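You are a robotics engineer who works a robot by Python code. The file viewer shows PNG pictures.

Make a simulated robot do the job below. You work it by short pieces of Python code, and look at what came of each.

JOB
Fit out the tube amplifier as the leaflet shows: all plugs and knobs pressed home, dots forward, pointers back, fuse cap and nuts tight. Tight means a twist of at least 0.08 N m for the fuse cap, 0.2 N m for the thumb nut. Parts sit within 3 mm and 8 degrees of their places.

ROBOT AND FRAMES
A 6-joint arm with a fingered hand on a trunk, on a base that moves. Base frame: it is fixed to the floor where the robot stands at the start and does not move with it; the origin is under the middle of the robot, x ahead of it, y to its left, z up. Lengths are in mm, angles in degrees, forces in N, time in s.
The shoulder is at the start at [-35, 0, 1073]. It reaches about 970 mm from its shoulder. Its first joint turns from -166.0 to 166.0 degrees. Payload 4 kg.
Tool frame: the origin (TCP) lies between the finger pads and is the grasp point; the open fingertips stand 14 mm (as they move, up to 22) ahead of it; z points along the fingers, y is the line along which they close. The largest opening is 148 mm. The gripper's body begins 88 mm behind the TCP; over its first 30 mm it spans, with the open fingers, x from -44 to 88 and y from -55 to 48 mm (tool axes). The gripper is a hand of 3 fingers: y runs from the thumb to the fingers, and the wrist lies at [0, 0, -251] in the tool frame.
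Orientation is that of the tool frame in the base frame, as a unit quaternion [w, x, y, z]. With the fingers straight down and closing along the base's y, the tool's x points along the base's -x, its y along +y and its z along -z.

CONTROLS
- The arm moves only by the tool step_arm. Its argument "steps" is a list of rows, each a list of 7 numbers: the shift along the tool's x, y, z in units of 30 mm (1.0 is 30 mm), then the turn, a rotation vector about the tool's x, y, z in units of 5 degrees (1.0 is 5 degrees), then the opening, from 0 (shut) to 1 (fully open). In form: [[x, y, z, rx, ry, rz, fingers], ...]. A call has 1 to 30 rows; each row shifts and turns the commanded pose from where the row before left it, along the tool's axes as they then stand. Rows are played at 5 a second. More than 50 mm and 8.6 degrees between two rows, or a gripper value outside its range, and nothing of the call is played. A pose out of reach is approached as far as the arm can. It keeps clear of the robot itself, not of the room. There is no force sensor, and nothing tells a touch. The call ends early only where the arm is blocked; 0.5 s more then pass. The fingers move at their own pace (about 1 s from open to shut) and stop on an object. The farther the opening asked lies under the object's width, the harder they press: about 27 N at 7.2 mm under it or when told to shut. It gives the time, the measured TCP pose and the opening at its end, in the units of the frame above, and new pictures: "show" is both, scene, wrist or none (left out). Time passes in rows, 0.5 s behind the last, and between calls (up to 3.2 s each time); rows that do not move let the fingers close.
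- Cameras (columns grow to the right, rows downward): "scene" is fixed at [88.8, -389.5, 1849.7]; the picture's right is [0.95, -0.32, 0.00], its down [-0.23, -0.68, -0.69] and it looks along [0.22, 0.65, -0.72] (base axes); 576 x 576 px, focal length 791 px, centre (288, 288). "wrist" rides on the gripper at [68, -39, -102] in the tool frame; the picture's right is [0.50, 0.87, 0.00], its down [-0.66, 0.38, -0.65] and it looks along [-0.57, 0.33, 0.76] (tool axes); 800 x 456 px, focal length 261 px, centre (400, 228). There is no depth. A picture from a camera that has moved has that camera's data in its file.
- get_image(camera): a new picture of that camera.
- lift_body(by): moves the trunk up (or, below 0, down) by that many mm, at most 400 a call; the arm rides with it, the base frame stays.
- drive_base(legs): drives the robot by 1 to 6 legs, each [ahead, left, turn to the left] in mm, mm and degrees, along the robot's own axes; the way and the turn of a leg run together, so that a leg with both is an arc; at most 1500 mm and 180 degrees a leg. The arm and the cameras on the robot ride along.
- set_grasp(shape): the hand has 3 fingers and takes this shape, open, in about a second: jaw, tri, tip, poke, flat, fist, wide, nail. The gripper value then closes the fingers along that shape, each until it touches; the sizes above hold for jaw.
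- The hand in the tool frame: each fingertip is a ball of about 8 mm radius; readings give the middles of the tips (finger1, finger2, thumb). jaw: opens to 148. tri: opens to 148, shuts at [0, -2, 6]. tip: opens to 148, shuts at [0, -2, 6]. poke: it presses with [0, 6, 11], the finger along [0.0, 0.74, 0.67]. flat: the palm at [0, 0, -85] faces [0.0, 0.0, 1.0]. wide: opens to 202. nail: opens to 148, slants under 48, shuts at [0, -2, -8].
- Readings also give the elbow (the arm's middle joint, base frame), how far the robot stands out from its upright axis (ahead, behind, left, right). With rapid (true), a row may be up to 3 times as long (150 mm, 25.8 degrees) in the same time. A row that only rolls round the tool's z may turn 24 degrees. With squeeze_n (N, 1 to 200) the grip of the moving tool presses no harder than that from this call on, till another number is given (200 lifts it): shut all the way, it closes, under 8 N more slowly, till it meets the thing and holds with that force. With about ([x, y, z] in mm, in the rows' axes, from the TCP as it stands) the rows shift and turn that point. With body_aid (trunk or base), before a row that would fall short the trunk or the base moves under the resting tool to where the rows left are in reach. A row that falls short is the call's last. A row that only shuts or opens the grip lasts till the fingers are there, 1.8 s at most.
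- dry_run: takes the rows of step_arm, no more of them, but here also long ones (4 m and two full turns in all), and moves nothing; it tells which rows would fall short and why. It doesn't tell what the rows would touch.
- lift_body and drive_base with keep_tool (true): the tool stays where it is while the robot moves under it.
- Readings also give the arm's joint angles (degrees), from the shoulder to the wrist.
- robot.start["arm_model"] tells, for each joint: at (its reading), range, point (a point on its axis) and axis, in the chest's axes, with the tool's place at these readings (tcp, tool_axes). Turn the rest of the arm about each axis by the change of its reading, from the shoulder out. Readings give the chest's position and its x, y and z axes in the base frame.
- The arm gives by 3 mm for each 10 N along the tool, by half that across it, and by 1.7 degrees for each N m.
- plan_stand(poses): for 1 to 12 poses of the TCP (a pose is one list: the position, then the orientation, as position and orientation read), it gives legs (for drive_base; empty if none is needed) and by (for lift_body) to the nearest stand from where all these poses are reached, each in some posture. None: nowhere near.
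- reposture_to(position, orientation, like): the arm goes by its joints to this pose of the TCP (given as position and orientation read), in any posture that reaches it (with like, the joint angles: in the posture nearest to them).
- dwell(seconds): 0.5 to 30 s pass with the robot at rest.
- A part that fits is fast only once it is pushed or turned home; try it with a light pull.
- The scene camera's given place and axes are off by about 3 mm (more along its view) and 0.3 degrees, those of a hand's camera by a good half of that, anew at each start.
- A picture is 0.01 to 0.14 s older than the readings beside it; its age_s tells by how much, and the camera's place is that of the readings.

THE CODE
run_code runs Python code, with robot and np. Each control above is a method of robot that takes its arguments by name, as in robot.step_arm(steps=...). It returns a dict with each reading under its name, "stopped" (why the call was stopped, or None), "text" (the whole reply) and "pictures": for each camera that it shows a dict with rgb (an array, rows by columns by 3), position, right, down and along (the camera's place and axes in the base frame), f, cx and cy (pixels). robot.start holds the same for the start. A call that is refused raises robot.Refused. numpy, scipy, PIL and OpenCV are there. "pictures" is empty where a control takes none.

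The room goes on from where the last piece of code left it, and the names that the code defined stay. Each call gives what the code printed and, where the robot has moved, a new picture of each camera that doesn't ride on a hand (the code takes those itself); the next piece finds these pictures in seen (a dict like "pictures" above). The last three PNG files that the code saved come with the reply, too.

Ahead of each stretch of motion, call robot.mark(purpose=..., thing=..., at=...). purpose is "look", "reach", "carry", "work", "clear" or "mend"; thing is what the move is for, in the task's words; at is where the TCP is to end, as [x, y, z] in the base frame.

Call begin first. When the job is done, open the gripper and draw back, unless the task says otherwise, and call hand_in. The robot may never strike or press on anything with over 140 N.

Request:
begin()

```text
The code runs in /workdir/runs/start0.
time: 0.0
position: [285.0, 388.4, 1028.7]
orientation: [0.0, -0.001, 1.0, 0.0]
width: 147.8
shape: jaw
fingertips: [[72.0, 40.8, 5.7], [-71.0, 41.4, 7.0], [0.0, -82.5, 5.6]]
joint angles: [-54.1, 16.6, 0.0, 94.9, -8.8, 63.0, -32.3]
elbow: [107.5, 117.9, 1401.8]
trunk travel left (down, up): [-225.0, 92.0]
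robot x, y, heading: [-0.8, 2.0, -0.0]
stands out: [368.0, 302.0, 444.0, 260.0]
chest position: [-64.0, 0.6, 1077.4]
chest axes: [[0.9857, 0.0, -0.1686], [0.0, 1.0, 0.0], [0.1686, 0.0, 0.9857]]
at 0 s; pictures: scene
```

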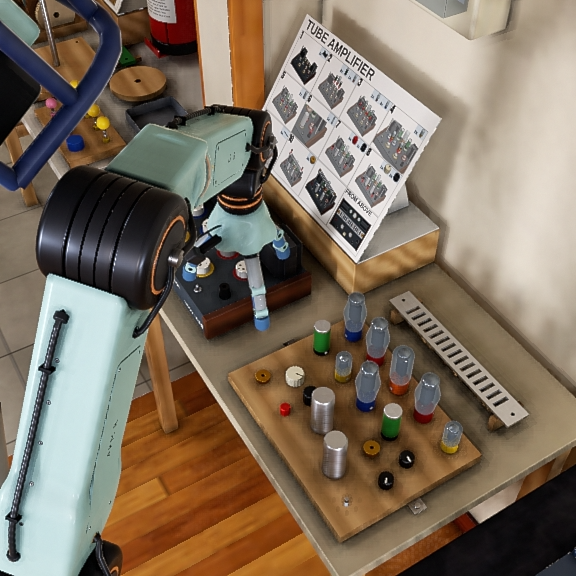

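```python
from PIL import Image
import json
print({k:(v if k not in('pictures',) else list(v.keys())) for k,v in robot.start.items()})
s=robot.get_image(camera='scene'); w=robot.get_image(camera='wrist')
print(s.keys())
ps=s['pictures']['scene']; pw=w['pictures']['wrist']
print({k:v for k,v in ps.items() if k!='rgb'}); print({k:v for k,v in pw.items() if k!='rgb'})
Image.fromarray(ps['rgb']).resize((1728,1728),Image.LANCZOS).save('s.png')
Image.fromarray(pw['rgb']).resize((1600,912),Image.LANCZOS).save('w.png')
Image.fromarray(ps['rgb']).crop((250,0,460,280)).resize((1260,1680),Image.LANCZOS).save('leaf.png')
```

```text
{'stopped': None, 'text': 'time: 0.0\nposition: [285.0, 388.4, 1028.7]\norientation: [0.0, -0.001, 1.0, 0.0]\nwidth: 147.8\nshape: jaw\nfingertips: [[72.0, 40.8, 5.7], [-71.0, 41.4, 7.0], [0.0, -82.5, 5.6]]\njoint angles: [-54.1, 16.6, 0.0, 94.9, -8.8, 63.0, -32.3]\nelbow: [107.5, 117.9, 1401.8]\ntrunk travel left (down, up): [-225.0, 92.0]\nrobot x, y, heading: [-0.8, 2.0, -0.0]\nstands out: [368.0, 302.0, 444.0, 260.0]\nchest position: [-64.0, 0.6, 1077.4]\nchest axes: [[0.9857, 0.0, -0.1686], [0.0, 1.0, 0.0], [0.1686, 0.0, 0.9857]]', 'time': 0.0, 'position': [285.0, 388.4, 1028.7], 'orientation': [0.0, -0.001, 1.0, 0.0], 'width': 147.8, 'shape': 'jaw', 'fingertips': [[72.0, 40.8, 5.7], [-71.0, 41.4, 7.0], [0.0, -82.5, 5.6]], 'joint angles': [-54.1, 16.6, 0.0, 94.9, -8.8, 63.0, -32.3], 'elbow': [107.5, 117.9, 1401.8], 'trunk travel left (down, up)': [-225.0, 92.0], 'robot x, y, heading': [-0.8, 2.0, -0.0], 'stands out': [368.0, 302.0, 444.0, 260.0], 'chest position': [-64.0, 0.6, 1077.4], 'chest axes': [[0.9857, 0.0, -0.1686], [0.0, 1.0, 0.0], [0.1686, 0.0, 0.9857]], 'pictures': ['scene', 'wrist'], 'arm_model': {'at': [-54.08, 16.59, 0.0, 94.91, -8.83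, 63.04, -32.29], 'range': [[-164.0, 164.0], [-84.0, 118.0], [0.0, 0.0], [2.0, 147.0], [-164.0, 164.0], [-115.0, 115.0], [-172.0, 172.0]], 'point': [[30.0, 0.0, -167.5], [30.0, 0.0, 0.0], [48.8, 26.0, 107.6], [114.1, 116.1, 348.0], [182.6, 210.7, 342.8], [310.9, 387.8, 256.7], [322.8, 387.8, 187.7]], 'axis': [[0.0, 0.0, -1.0], [-0.8098, 0.5867, 0.0], [0.0, 0.0, 0.0], [-0.8098, 0.5867, 0.0], [0.5459, 0.7534, -0.3665], [-0.8332, 0.5342, -0.1428], [0.1689, 0.0, -0.9856]], 'slides': [False, False, False, False, False, False, False], 'tcp': [353.3, 387.7, 9.6], 'tool_axes': [[-0.9856, 0.0001, -0.1689], [0.0001, 1.0, 0.0], [0.1689, 0.0, -0.9856]]}}
dict_keys(['stopped', 'text', 'taken', 'pictures'])
{'position': array([  88.8, -389.5, 1849.7]), 'right': array([ 0.9464, -0.323 ,  0.    ]), 'down': array([-0.2335, -0.6841, -0.691 ]), 'along': array([ 0.2232,  0.654 , -0.7228]), 'f': 791.3, 'cx': 288.0, 'cy': 288.0, 'age_s': 0.096}
{'position': array([ 219. ,  350.2, 1129.7]), 'right': array([-5.001e-01,  8.660e-01,  2.000e-04]), 'down': array([0.6552, 0.3783, 0.6539]), 'along': array([ 0.5662,  0.3272, -0.7565]), 'f': 260.8, 'cx': 400.0, 'cy': 228.0, 'age_s': 0.046}
at 0 s; pictures: s.png, w.png, leaf.png
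```

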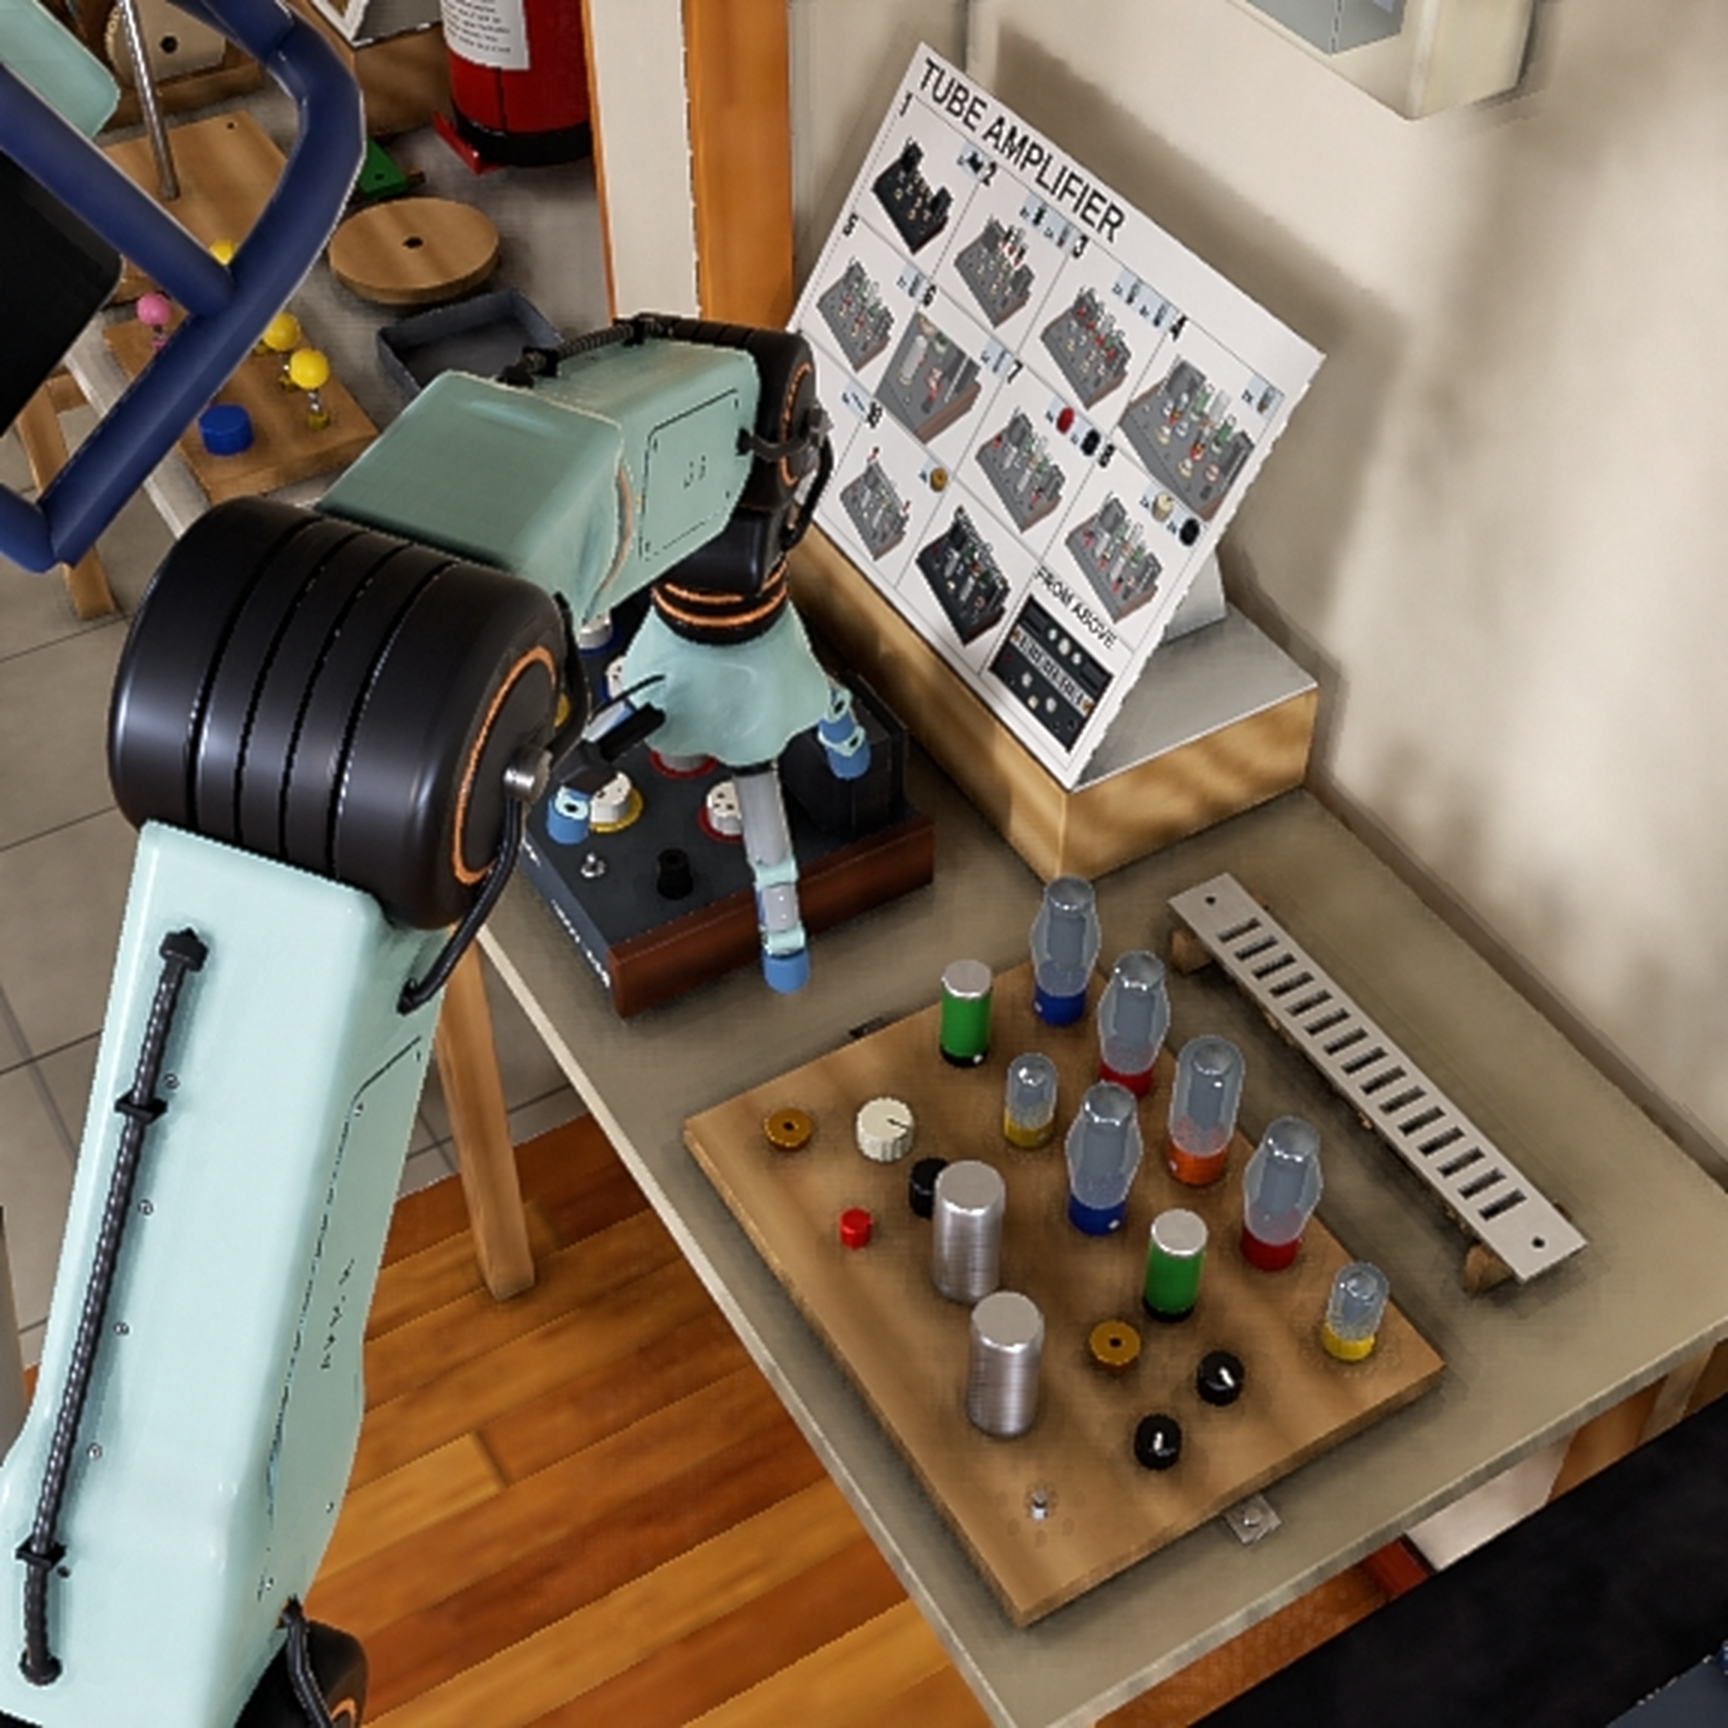

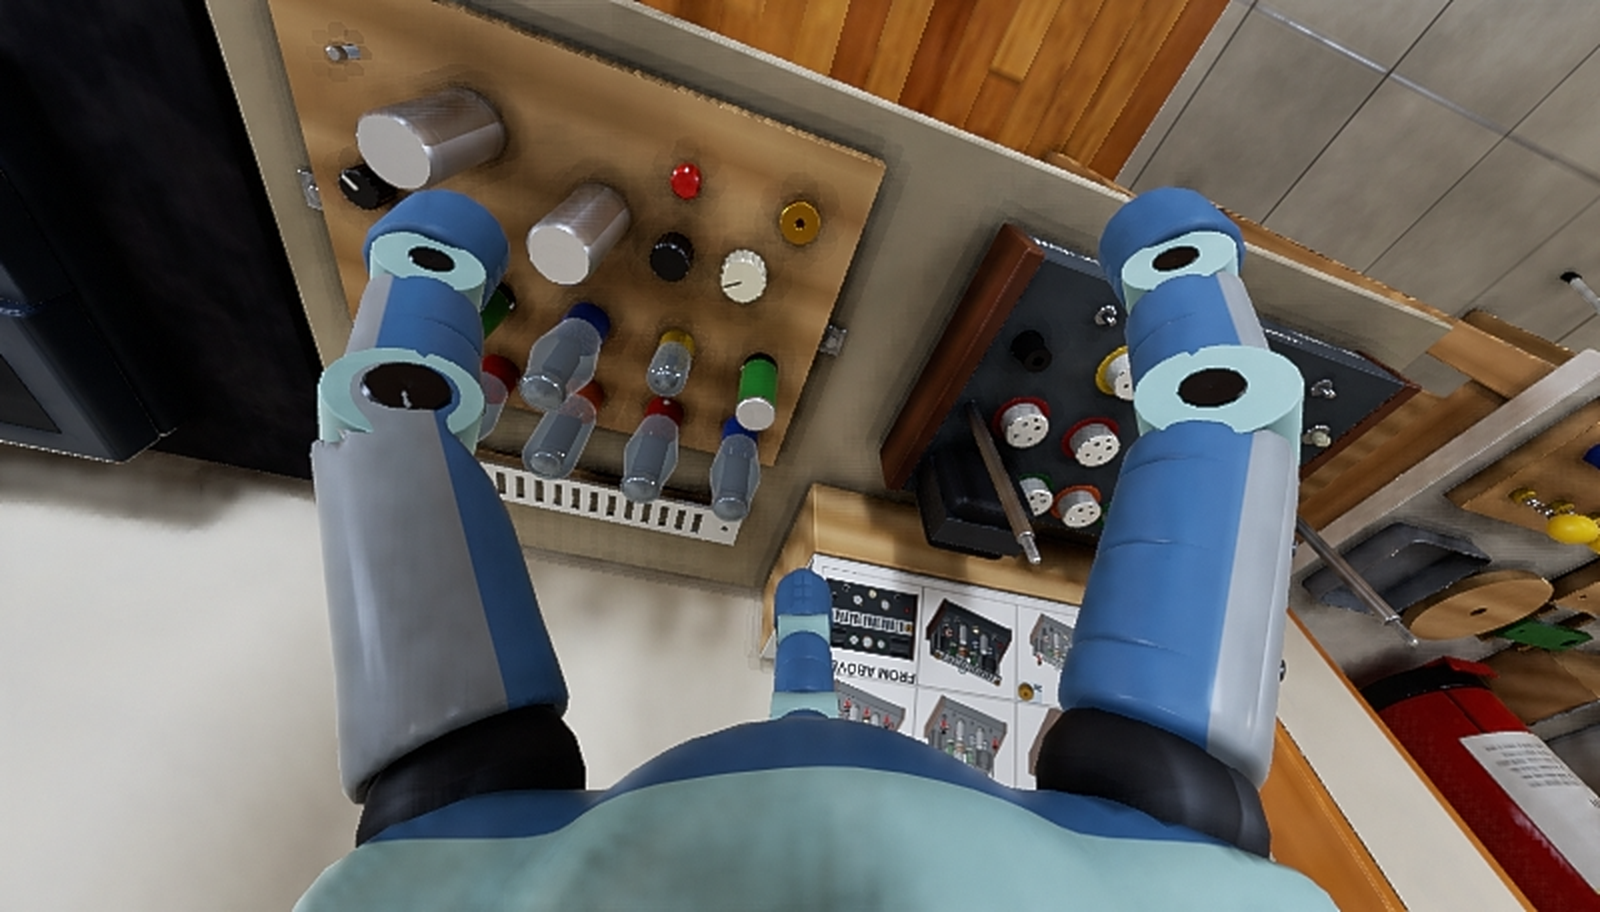

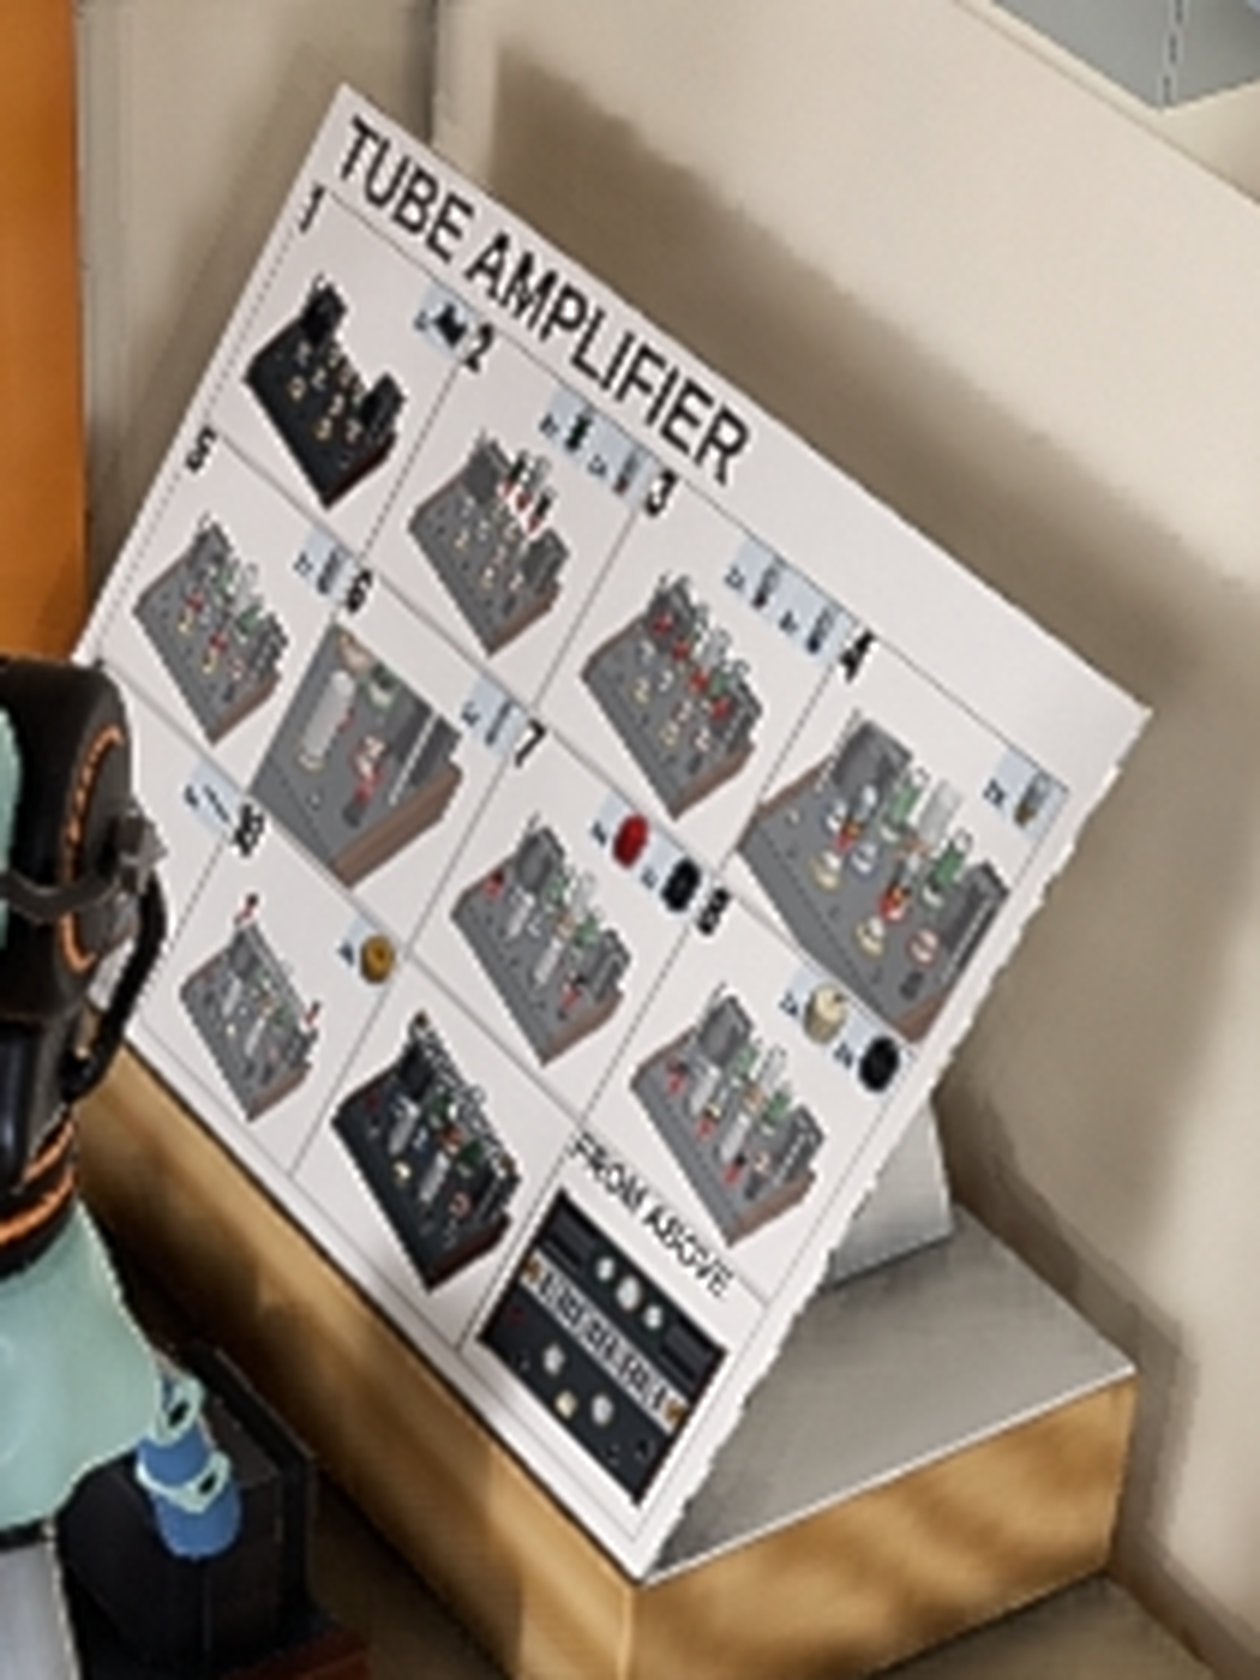

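```python
import cv2
from scipy.spatial.transform import Rotation as Rot
from scipy.optimize import least_squares
np.set_printoptions(precision=1,suppress=True,linewidth=160)
def ray(p,u,v):
    d=np.array(p['along'])+np.array(p['right'])*(u-p['cx'])/p['f']+np.array(p['down'])*(v-p['cy'])/p['f']
    return np.array(p['position'],float),d/np.linalg.norm(d)
def proj(p,X):
    X=np.asarray(X,float)-np.array(p['position'])
    z=X@np.array(p['along'])
    return np.stack([p['cx']+p['f']*(X@np.array(p['right']))/z,p['cy']+p['f']*(X@np.array(p['down']))/z],-1)
def onz(p,u,v,z):
    o,d=ray(p,u,v); return o+d*(z-o[2])/d[2]
def tri(*obs):
    A=np.zeros((3,3));b=np.zeros(3);rs=[]
    for p,u,v in obs:
        o,d=ray(p,u,v);M=np.eye(3)-np.outer(d,d);A+=M;b+=M@o;rs.append((o,M))
    X=np.linalg.solve(A,b)
    return X,[round(float(np.linalg.norm(M@(X-o))),1) for o,M in rs]
S0=ps;W0=pw
pts={'nutL':((788,1126),(799,223)),'creamtop':((885,1118),(743,279)),'redtop':((855,1218),(685,181)),
'can1top':((969,1185),(560,250)),'can2top':((1006,1316),(394,152)),'green1top':((966,976),(756,413)),
'boardFL':((685,1125),(886,160)),'ampFR':((612,950),(1008,224)),'fuseh':((672,857),(1036,356)),'shaftR':((594,859),(1111,318)),
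'leafBR':((1069,787),(812,555)),'plateholeL':((1211,902),(724,528)),'sockRR':((727,800),(1026,428)),'fusetop':((1039,1492),(330,51))}
for k,(a,b) in pts.items():
    print(k,*tri((S0,a[0]/3,a[1]/3),(W0,b[0]/2,b[1]/2)))
```

```text
nutL [313.1 403.5 773.3] [0.8, 0.8]
creamtop [365.2 388.4 776. ] [2.0, 2.0]
redtop [327.5 330.  774.9] [1.8, 1.8]
can1top [375.8 287.2 838.5] [2.3, 2.3]
can2top [365.9 206.  840.5] [0.9, 0.9]
green1top [431.3 435.9 822. ] [1.7, 1.7]
boardFL [258.4 433.8 759.6] [2.6, 2.6]
ampFR [236.9 470.  881. ] [0.0, 0.0]
fuseh [291.5 561.2 843.6] [3.0, 3.0]
shaftR [250.6 585.5 834.5] [1.7, 1.7]
leafBR [542.  550.5 831. ] [2.2, 2.2]
plateholeL [615.8 488.2 767.9] [0.6, 0.6]
sockRR [343.8 620.2 818.7] [1.7, 1.7]
fusetop [361.6 142.1 777.5] [1.0, 1.0]
at 0 s; pictures: none, as the robot has not moved
```

```python
def leafmodel(x):
    BR=x[:3];yaw,tilt,Wd,Ht=x[3:]
    l=np.array([-np.sin(yaw),np.cos(yaw),0]);b=np.array([np.cos(yaw),np.sin(yaw),0])
    up=b*np.sin(tilt)+np.array([0,0,1])*np.cos(tilt)
    return BR,l,up,Wd,Ht
def res(x):
    BR,l,up,Wd,Ht=leafmodel(x)
    r=[proj(S0,BR)-np.array([1069,787])/3,proj(S0,BR+up*Ht)-np.array([1326,357])/3,proj(S0,BR+up*Ht+l*Wd)-np.array([921,43])/3,proj(W0,BR)-np.array([812,555])/2]
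    # points on the left edge and bottom edge
    def dl(p,A,B,q):
        a,b=proj(p,A),proj(p,B);n=np.array([-(b-a)[1],(b-a)[0]]);n/=np.linalg.norm(n);return [(q-a)@n]
    r.append(dl(S0,BR+l*Wd,BR+l*Wd+up*Ht,np.array([787,326])/3))
    r.append(dl(S0,BR,BR+l*Wd,np.array([800,523])/3))
    r.append(dl(W0,BR,BR+l*Wd,np.array([1080,604])/2))
    return np.concatenate(r)
sol=least_squares(res,[542,550,831,0,.4,380,300]);print(sol.x,np.degrees(sol.x[3:5]),sol.fun)
LEAF=leafmodel(sol.x)
def flat(p,k=4):
    BR,l,up,Wd,Ht=LEAF
    xs=np.arange(-10,Wd+10,1/k);ys=np.arange(-10,Ht+10,1/k)
    X,Y=np.meshgrid(xs,ys)
    P=BR+l*(Wd-X[...,None])+up*(Ht-Y[...,None])
    uv=proj(p,P).astype(np.float32)
    return cv2.remap(p['rgb'],uv[...,0]-.5,uv[...,1]-.5,cv2.INTER_LANCZOS4)
Image.fromarray(flat(S0)).save('leaf.png')
def top(p,z,x0,x1,y0,y1,k=3):
    # picture up = +x, picture left = +y
    xs=np.arange(x1,x0,-1/k);ys=np.arange(y1,y0,-1/k)
    Y,X=np.meshgrid(ys,xs);P=np.stack([X,Y,np.full_like(X,z)],-1)
    uv=proj(p,P).astype(np.float32)
    return cv2.remap(p['rgb'],uv[...,0]-.5,uv[...,1]-.5,cv2.INTER_LANCZOS4)
Image.fromarray(top(S0,760,150,750,0,900,2)).save('t1.png')
Image.fromarray(top(W0,760,150,750,0,900,2)).save('t2.png')
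```

```text
[541.6 550.7 829.    0.2   0.5 417.  304.6] [13.3 31.2] [-0.4  1.9  0.5 -1.  -0.5  1.2  0.7  0.2  0.3 -0.9 -1.1]
at 0 s; pictures: leaf.png, t1.png, t2.png
```

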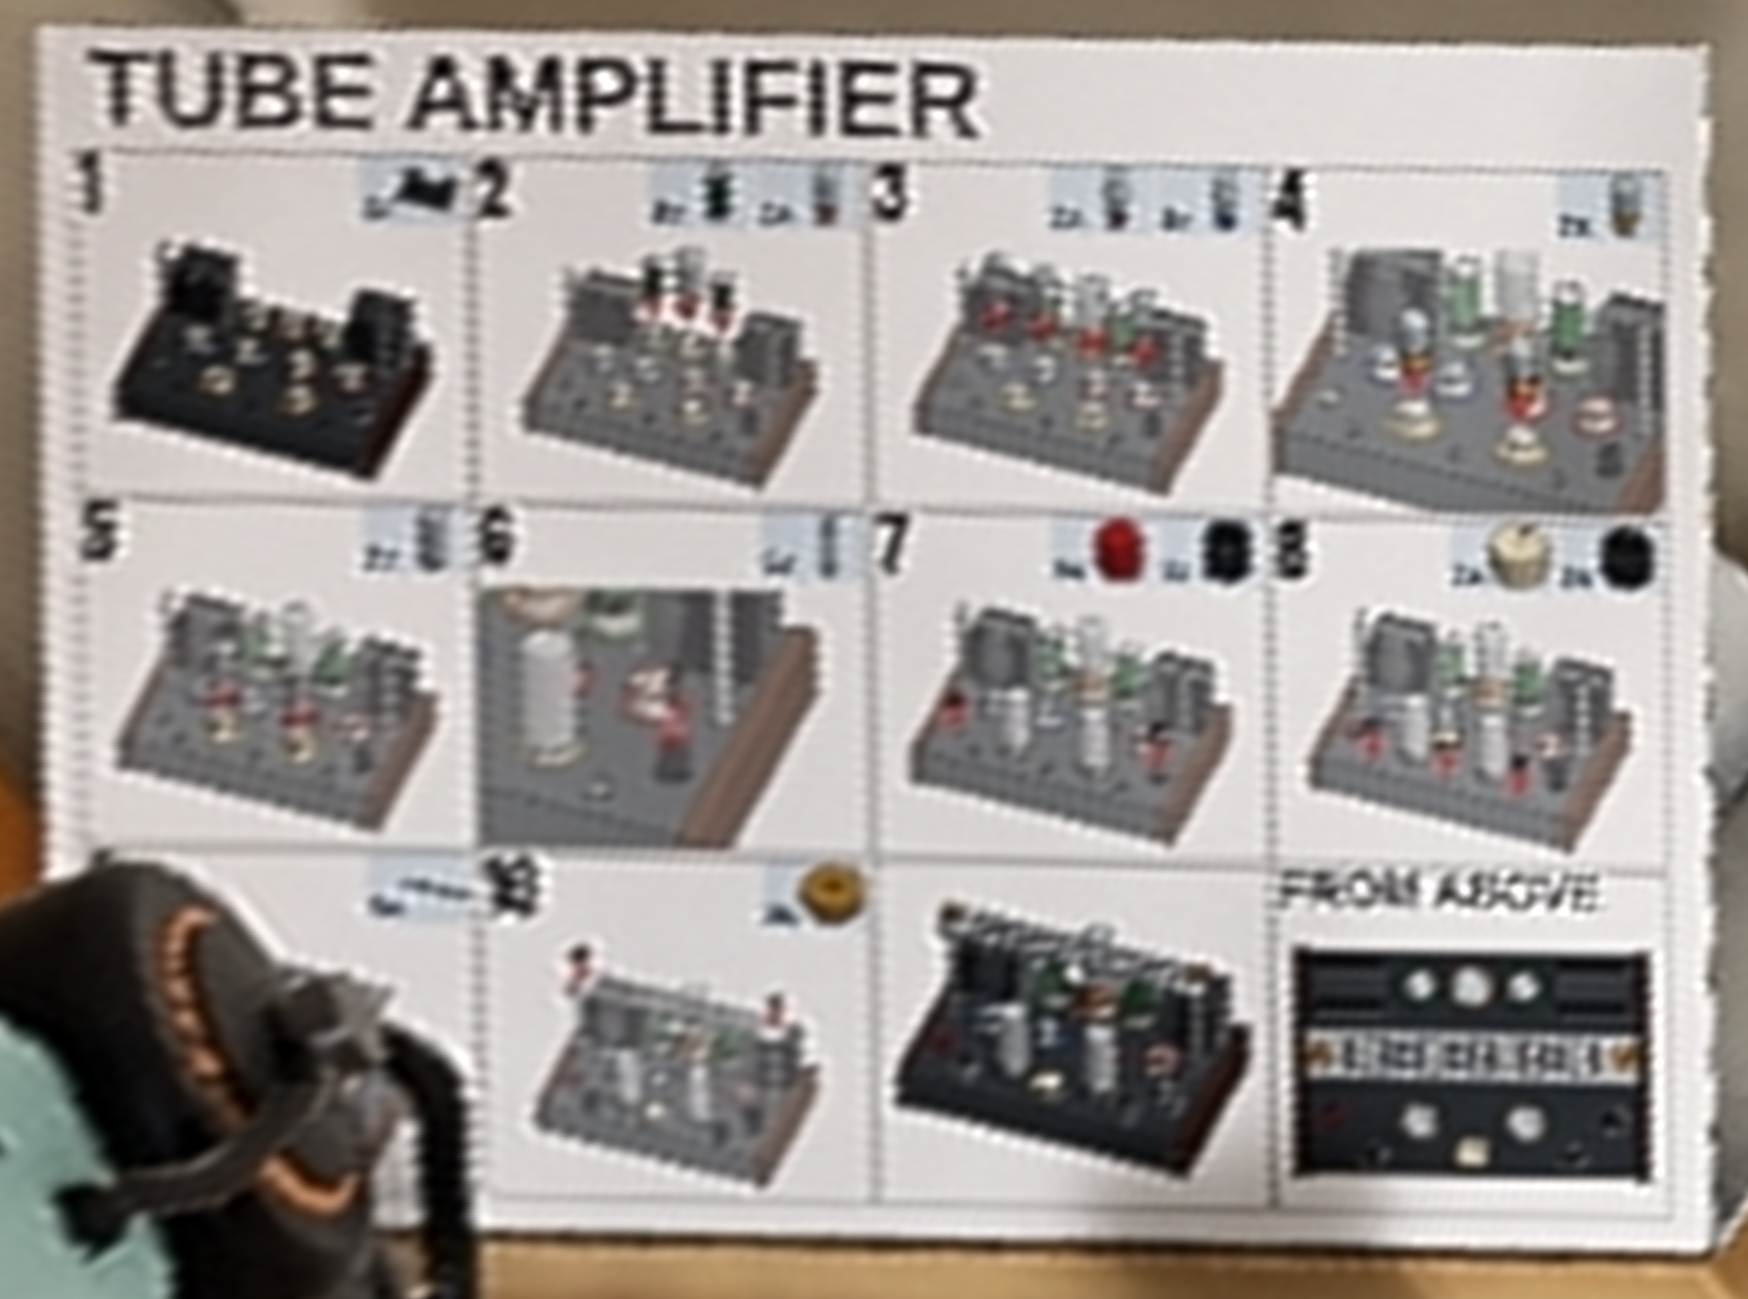

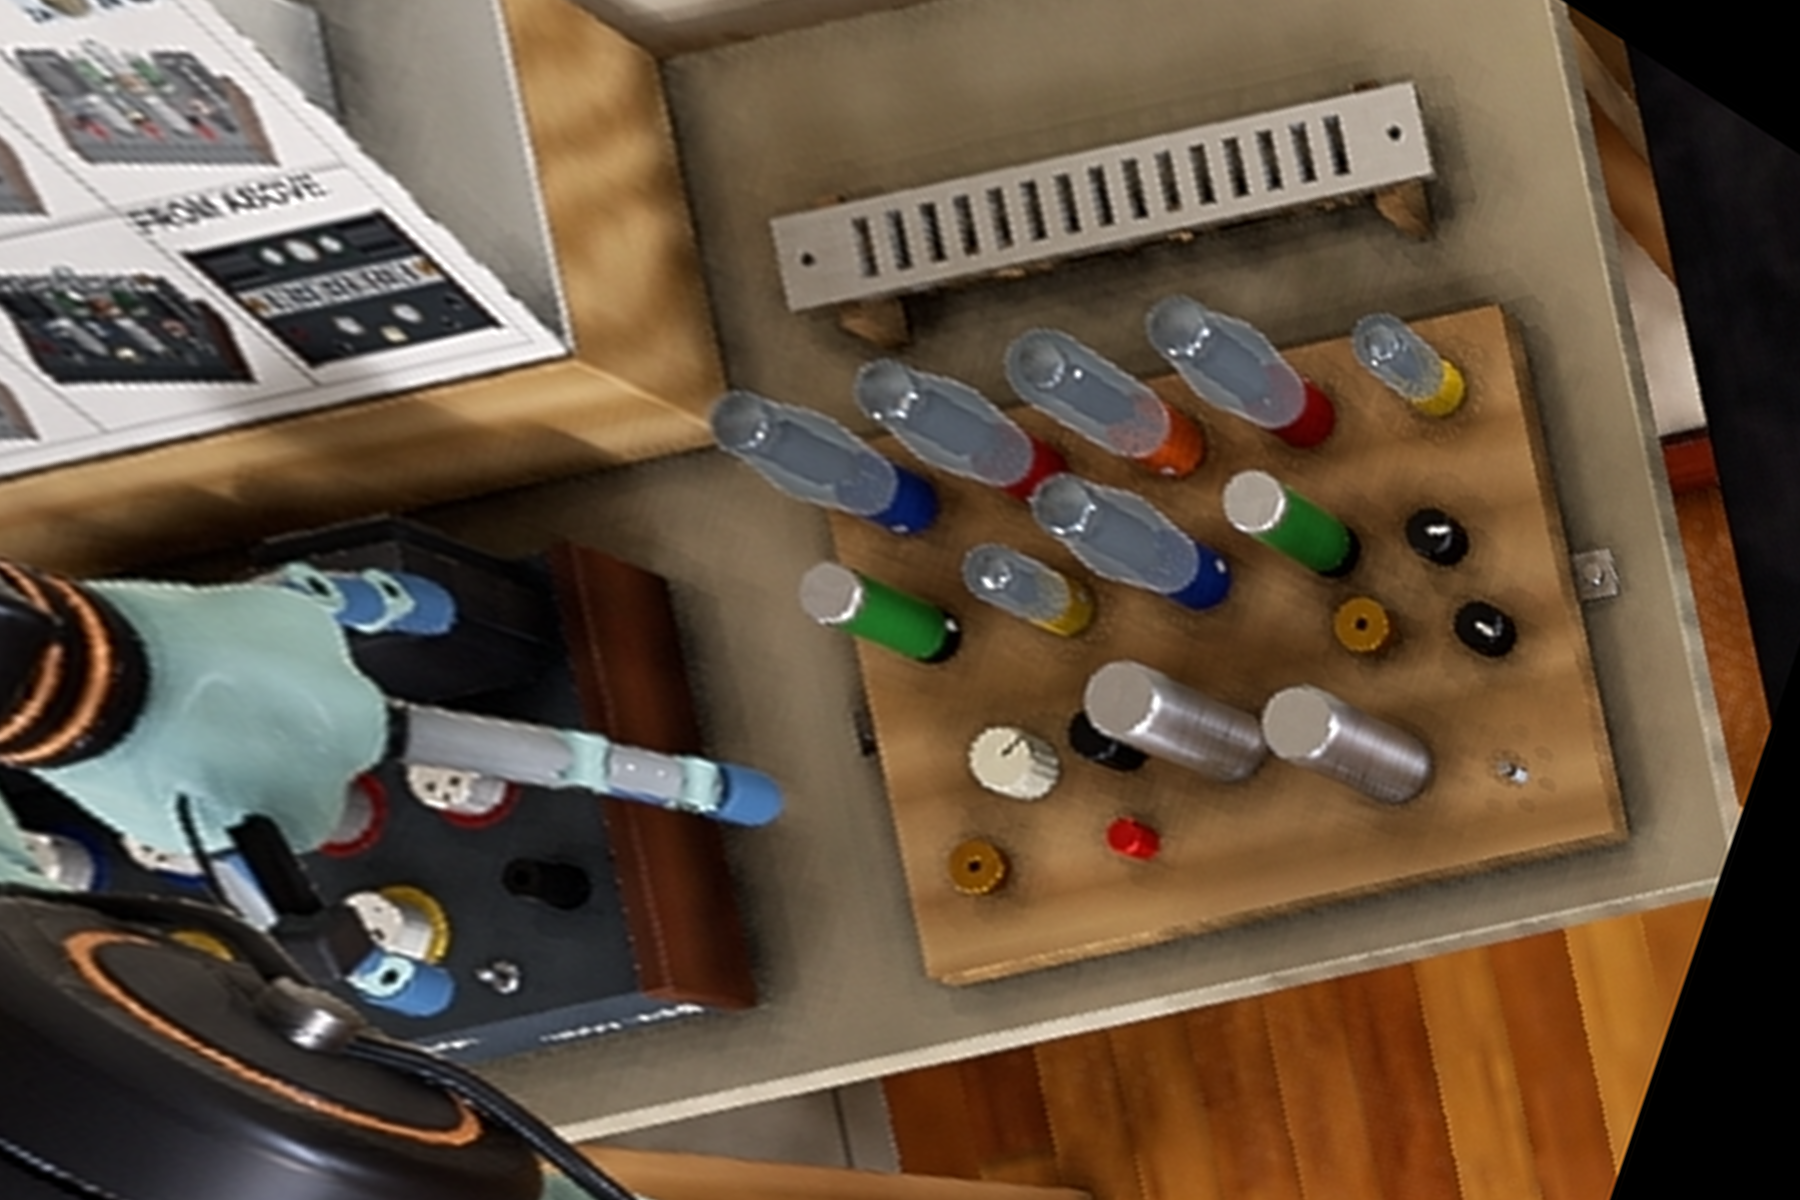

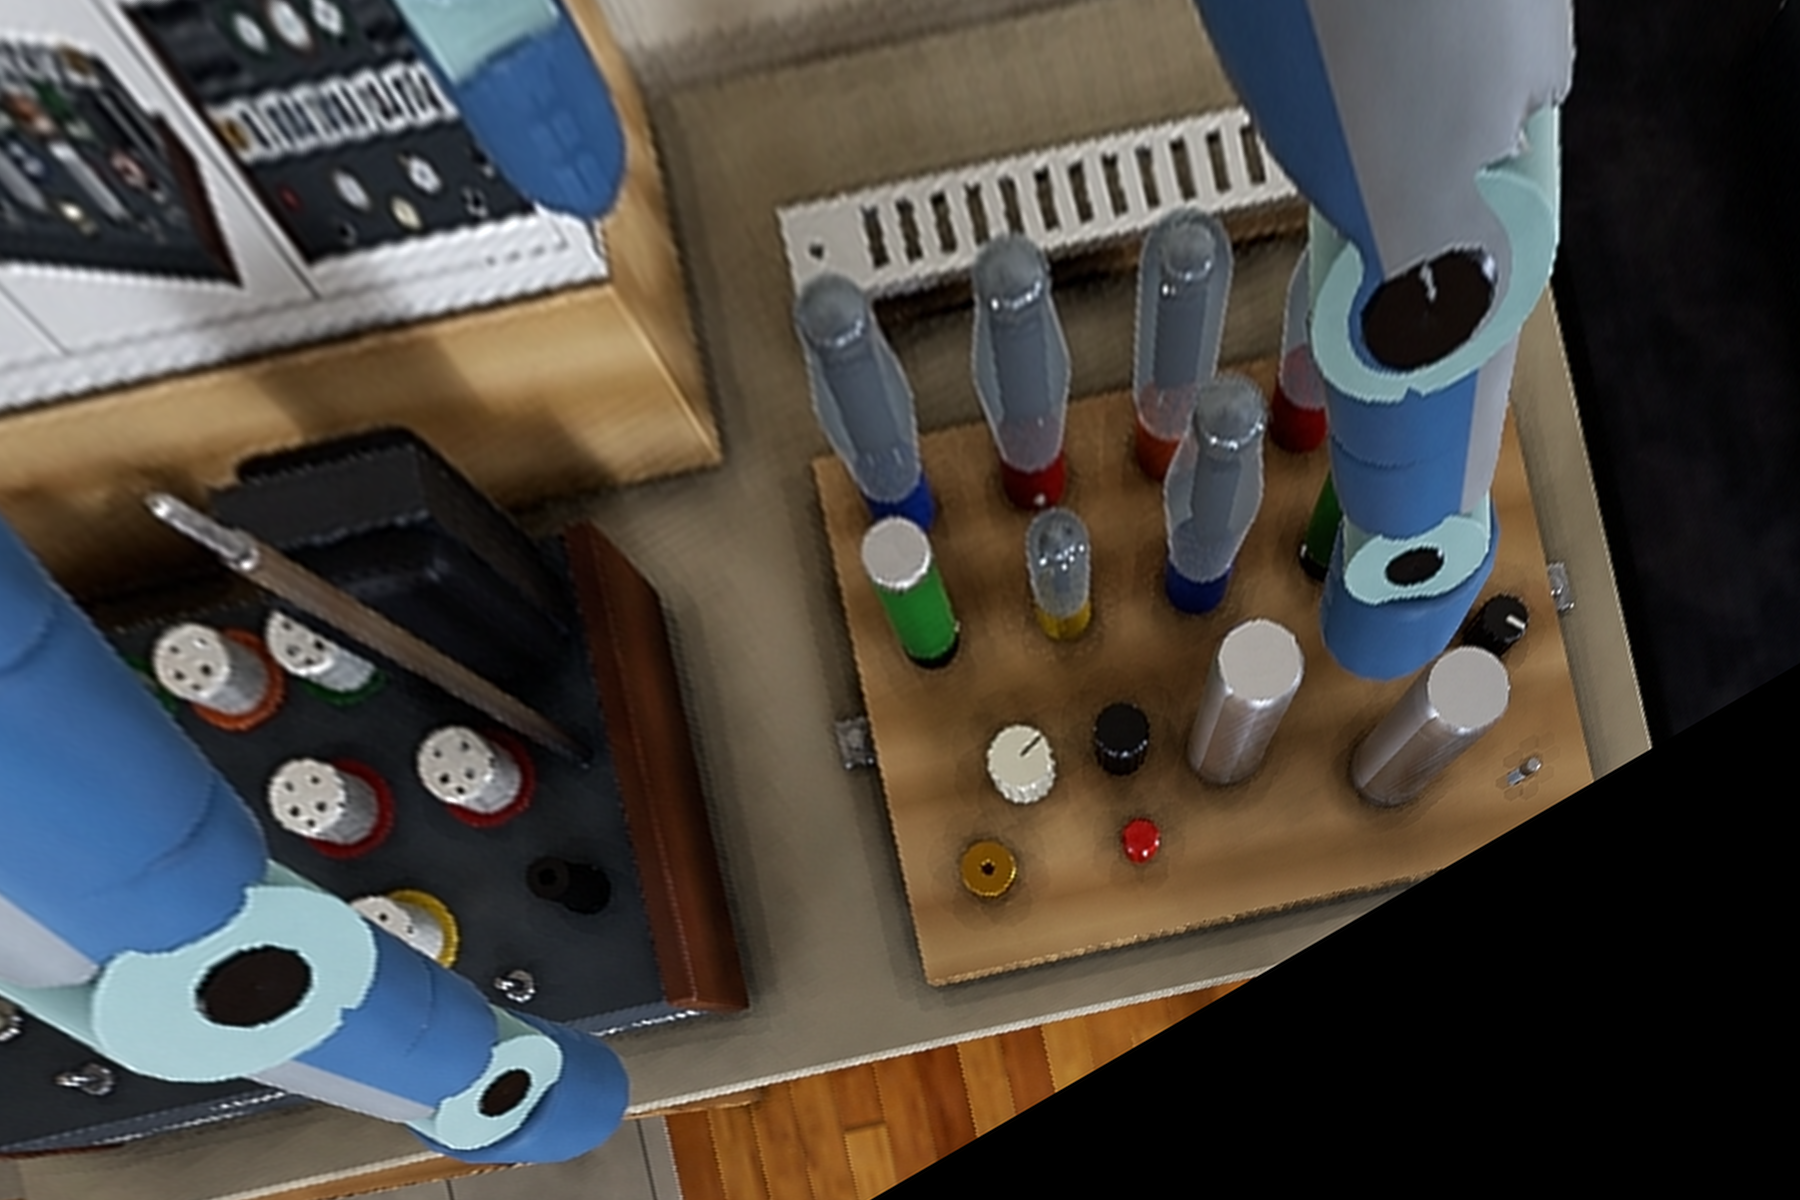

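```python
print('leg foot',onz(S0,510/3,1295/3,0), onz(S0,95/3,615/3,0))
for z in (735,745):
  print('edge',z,onz(S0,480/3,935/3,z),onz(S0,1000/3,1715/3,z),onz(W0,640/2,3/2,z),onz(W0,1450/2,325/2,z))
print('amp corners', onz(S0,625/3,1015/3,740),onz(S0,932/3,880/3,740),onz(W0,1420/2,385/2,800))
print('post tip', onz(W0,1035/2,562/2,950),onz(W0,1414/2,642/2,950))
def quat_down(yaw):
    # tool pointing down, yaw=0: tool x = -X, y=+Y
    R=Rot.from_euler('z',yaw,degrees=True)*Rot.from_quat([0,1,0,0])
    x,y,z,w=R.as_quat();return [w,x,y,z]
P=[[360,142,780],[590,180,800],[650,330,780],[313,403,780],[440,700,900],[200,830,830],[320,860,960],[250,585,830]]
r=robot.plan_stand(poses=[p+quat_down(13) for p in P]);print(r)
```

```text
leg foot [175.3 870.8   0. ] [ -78.7 1972.4    0. ]
edge 735 [183.4 638.7 735. ] [311.3  58.7 735. ] [263.9 270.6 735. ] [124.  912.5 735. ]
edge 745 [182.6 629.5 745. ] [309.3  54.7 745. ] [262.7 272.7 745. ] [126.4 898.3 745. ]
amp corners [252.4 541.1 740. ] [468.2 587.  740. ] [173.2 859.2 800. ]
post tip [355.6 579.1 950. ] [291.5 859.2 950. ]
{'stopped': None, 'text': 'legs: [[75.0, 300.0, 0.0]]\nby: 0.0', 'legs': [[75.0, 300.0, 0.0]], 'by': 0.0, 'pictures': {}}
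at 0 s; pictures: scene
```

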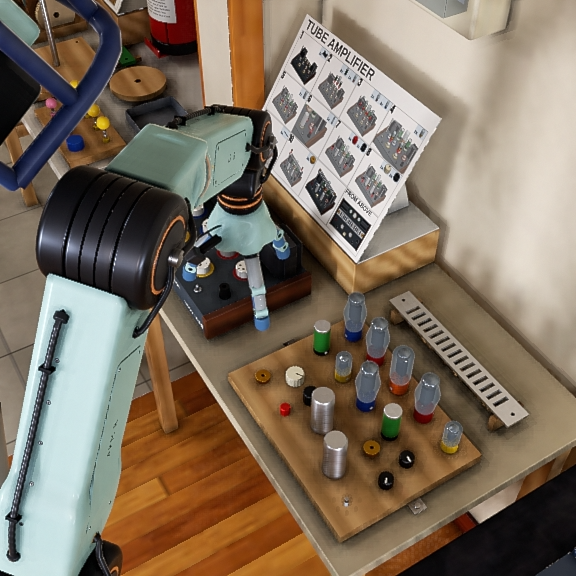

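```python
AM=robot.start['arm_model']
TH=np.radians(12.4)
U=np.array([np.cos(TH),np.sin(TH),0]);V=np.array([-np.sin(TH),np.cos(TH),0]);Z=np.array([0,0,1.])
def uvz(P): P=np.asarray(P,float);return np.stack([P@U,P@V,P@Z],-1)
def xyz(u,v,z): return u*U+v*V+z*Z
def q2R(q): return Rot.from_quat([q[1],q[2],q[3],q[0]]).as_matrix()
def R2q(R): x,y,z,w=Rot.from_matrix(R).as_quat();return [float(w),float(x),float(y),float(z)]
def Rdown(yaw): return q2R(quat_down(yaw))
def fk(q,cpos,cax):
    C=np.array(cax).T
    p=np.array(AM['tcp'],float);R=np.array(AM['tool_axes']).T
    for i in range(6,-1,-1):
        a=np.array(AM['axis'][i])
        if not a.any():continue
        Q=Rot.from_rotvec(a/np.linalg.norm(a)*np.radians(q[i]-AM['at'][i])).as_matrix();o=np.array(AM['point'][i])
        p=o+Q@(p-o);R=Q@R
    return np.array(cpos)+C@p,C@R
def ik(p,R,cpos,cax,q0):
    def r(x):
        q=np.insert(x,2,0);a,B=fk(q,cpos,cax)
        return np.r_[a-p,200*Rot.from_matrix(B@R.T).as_rotvec()]
    s=least_squares(r,np.delete(q0,2));return np.insert(s.x,2,0),np.linalg.norm(s.fun)
st=robot.start
print(fk(st['joint angles'],st['chest position'],st['chest axes']))
Rz=Rot.from_euler('z',TH).as_matrix()
for bu,bv in [(85,400),(110,400)]:
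    cpos=xyz(bu,bv,0)+Rz@np.array([-64,0,1077.4]);cax=(Rz@np.array(st['chest axes']).T).T
    print(bu,bv)
    for p in [[360,142,780],[590,180,800],[650,330,775],[650,330,980],[313,403,780],[313,403,1000],[440,700,900],[440,700,1040],[200,830,830],[300,850,960],[250,585,830]]:
        q,e=ik(np.array(p),Rdown(-17.6),cpos,cax,[0,20,0,90,0,60,0]);print(uvz(p),q,round(e,1))
```

```text
(array([ 285.8,  388.7, 1027.3]), array([[-1., -0.,  0.],
       [-0.,  1.,  0.],
       [-0.,  0., -1.]]))
85 400
[382.1  61.4 780. ] [  45.4   36.     0.   110.    14.9   27.9 -118.2] 0.0
[614.9  49.1 800. ] [ 32.1  55.5   0.   58.8   6.1  57.7 -95. ] 0.0
[705.7 182.7 775. ] [ 18.4  62.4   0.   46.4   3.4  62.  -79.8] 0.0
[705.7 182.7 980. ] [ 19.3  50.5   0.   36.2   3.2  84.2 -79.4] 0.0
[392.2 326.4 780. ] [ 12.1  24.6   0.  134.1   9.7  12.  -81.4] 0.0
[ 392.2  326.4 1000. ] [ 13.5  -6.    0.  126.6   2.9  50.  -75.2] 0.0
[580.1 589.2 900. ] [-20.4  30.5   0.   88.9  -4.3  51.6 -37.2] 0.0
[ 580.1  589.2 1040. ] [-21.3  21.8   0.   79.3  -3.7  69.9 -37.7] 0.0
[373.6 767.7 830. ] [-49.2  31.8   0.  107.1 -12.7  35.4  -0.7] 0.0
[475.5 765.8 960. ] [-42.8  27.7   0.   86.3  -7.7  59.1 -13.7] 0.0
[369.8 517.7 830. ] [-20.6  15.9   0.  136.2 -10.4  19.1 -29.8] 0.0
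110 400
[382.1  61.4 780. ] [  47.6   34.9    0.   113.6   16.6   25.9 -122.2] 0.0
[614.9  49.1 800. ] [ 33.2  51.9   0.   66.6   6.6  53.5 -96.8] 0.0
[705.7 182.7 775. ] [ 19.   57.3   0.   57.4   3.8  56.1 -80.9] 0.0
[705.7 182.7 980. ] [ 20.1  43.6   0.   49.9   3.4  77.5 -80.5] 0.0
[392.2 326.4 780. ] [ 13.   23.3   0.  138.4  13.9   9.  -86.6] 0.0
[ 392.2  326.4 1000. ] [ 14.6  -9.4   0.  130.6   3.2  49.5 -76.5] 0.0
[580.1 589.2 900. ] [-21.4  27.6   0.   94.6  -4.7  48.8 -35.8] 0.0
[ 580.1  589.2 1040. ] [-22.3  18.2   0.   85.3  -4.   67.6 -36.4] 0.0
[373.6 767.7 830. ] [-51.5  30.5   0.  110.5 -13.8  33.7   2.6] 0.0
[475.5 765.8 960. ] [-44.6  25.3   0.   91.   -8.1  57.1 -11.4] 0.0
[369.8 517.7 830. ] [-22.2  14.2   0.  140.3 -12.7  16.8 -25.9] 0.0
at 0 s; pictures: none, as the robot has not moved
```

```python
LOG=[];PICS={}
def show(r): print({k:r.get(k) for k in('stopped','time','position','orientation','width','fingertips','joint angles')})
robot.mark(purpose='reach',thing='stand between the parts board and the amplifier',at=[174,814,1029])
r=robot.drive_base(legs=[[20,372,12.4]]);print(r['text']);LAST=r
def snap(name,cam='wrist'):
    p=robot.get_image(camera=cam)['pictures'][cam];p=dict(p);p['tcp']=np.array(LAST['position']);p['R']=q2R(LAST['orientation']);p['tips']=np.array(LAST['fingertips']);PICS[name]=p;return p
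def save(p,fn,k=2,box=None):
    im=Image.fromarray(p['rgb'])
    if box: im=im.crop(box)
    im.resize((int(im.width*k),int(im.height*k)),Image.LANCZOS).save(fn)
W0=dict(W0);W0['tcp']=np.array(st['position']);W0['R']=q2R(st['orientation']);PICS['W0']=W0;PICS['S0']=S0
W1=snap('W1');S1=snap('S1','scene');save(W1,'w.png');save(S1,'s.png',3)
for p in (W0,W1): print(p['R'].T@(p['position']-p['tcp']),np.round(p['R'].T@p['along'],4).tolist(),np.round(p['R'].T@p['right'],4).tolist())
```

```text
time: 4.1
position: [179.2, 807.9, 1027.6]
orientation: [0.0, -0.104, 0.995, 0.0]
width: 147.8
shape: jaw
fingertips: [[72.0, 40.8, 5.7], [-71.0, 41.4, 7.0], [0.0, -82.5, 5.6]]
joint angles: [-54.1, 16.6, 0.0, 94.9, -8.8, 63.0, -32.3]
elbow: [58.5, 504.6, 1402.0]
trunk travel left (down, up): [-225.0, 92.0]
robot x, y, heading: [-19.7, 369.0, 12.0]
stands out: [368.0, 302.0, 444.0, 260.0]
chest position: [-82.7, 355.1, 1077.7]
chest axes: [[0.9644, 0.2037, -0.1686], [-0.2067, 0.9784, -0.0003], [0.1649, 0.0352, 0.9857]]
[  66.1  -38.1 -101. ] [-0.5669, 0.3261, 0.7565] [0.4984, 0.867, -0.0002]
[  66.3  -39.  -104.2] [-0.5669, 0.3261, 0.7565] [0.4989, 0.8667, 0.0002]
at 4 s; pictures: scene, w.png, s.png
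```

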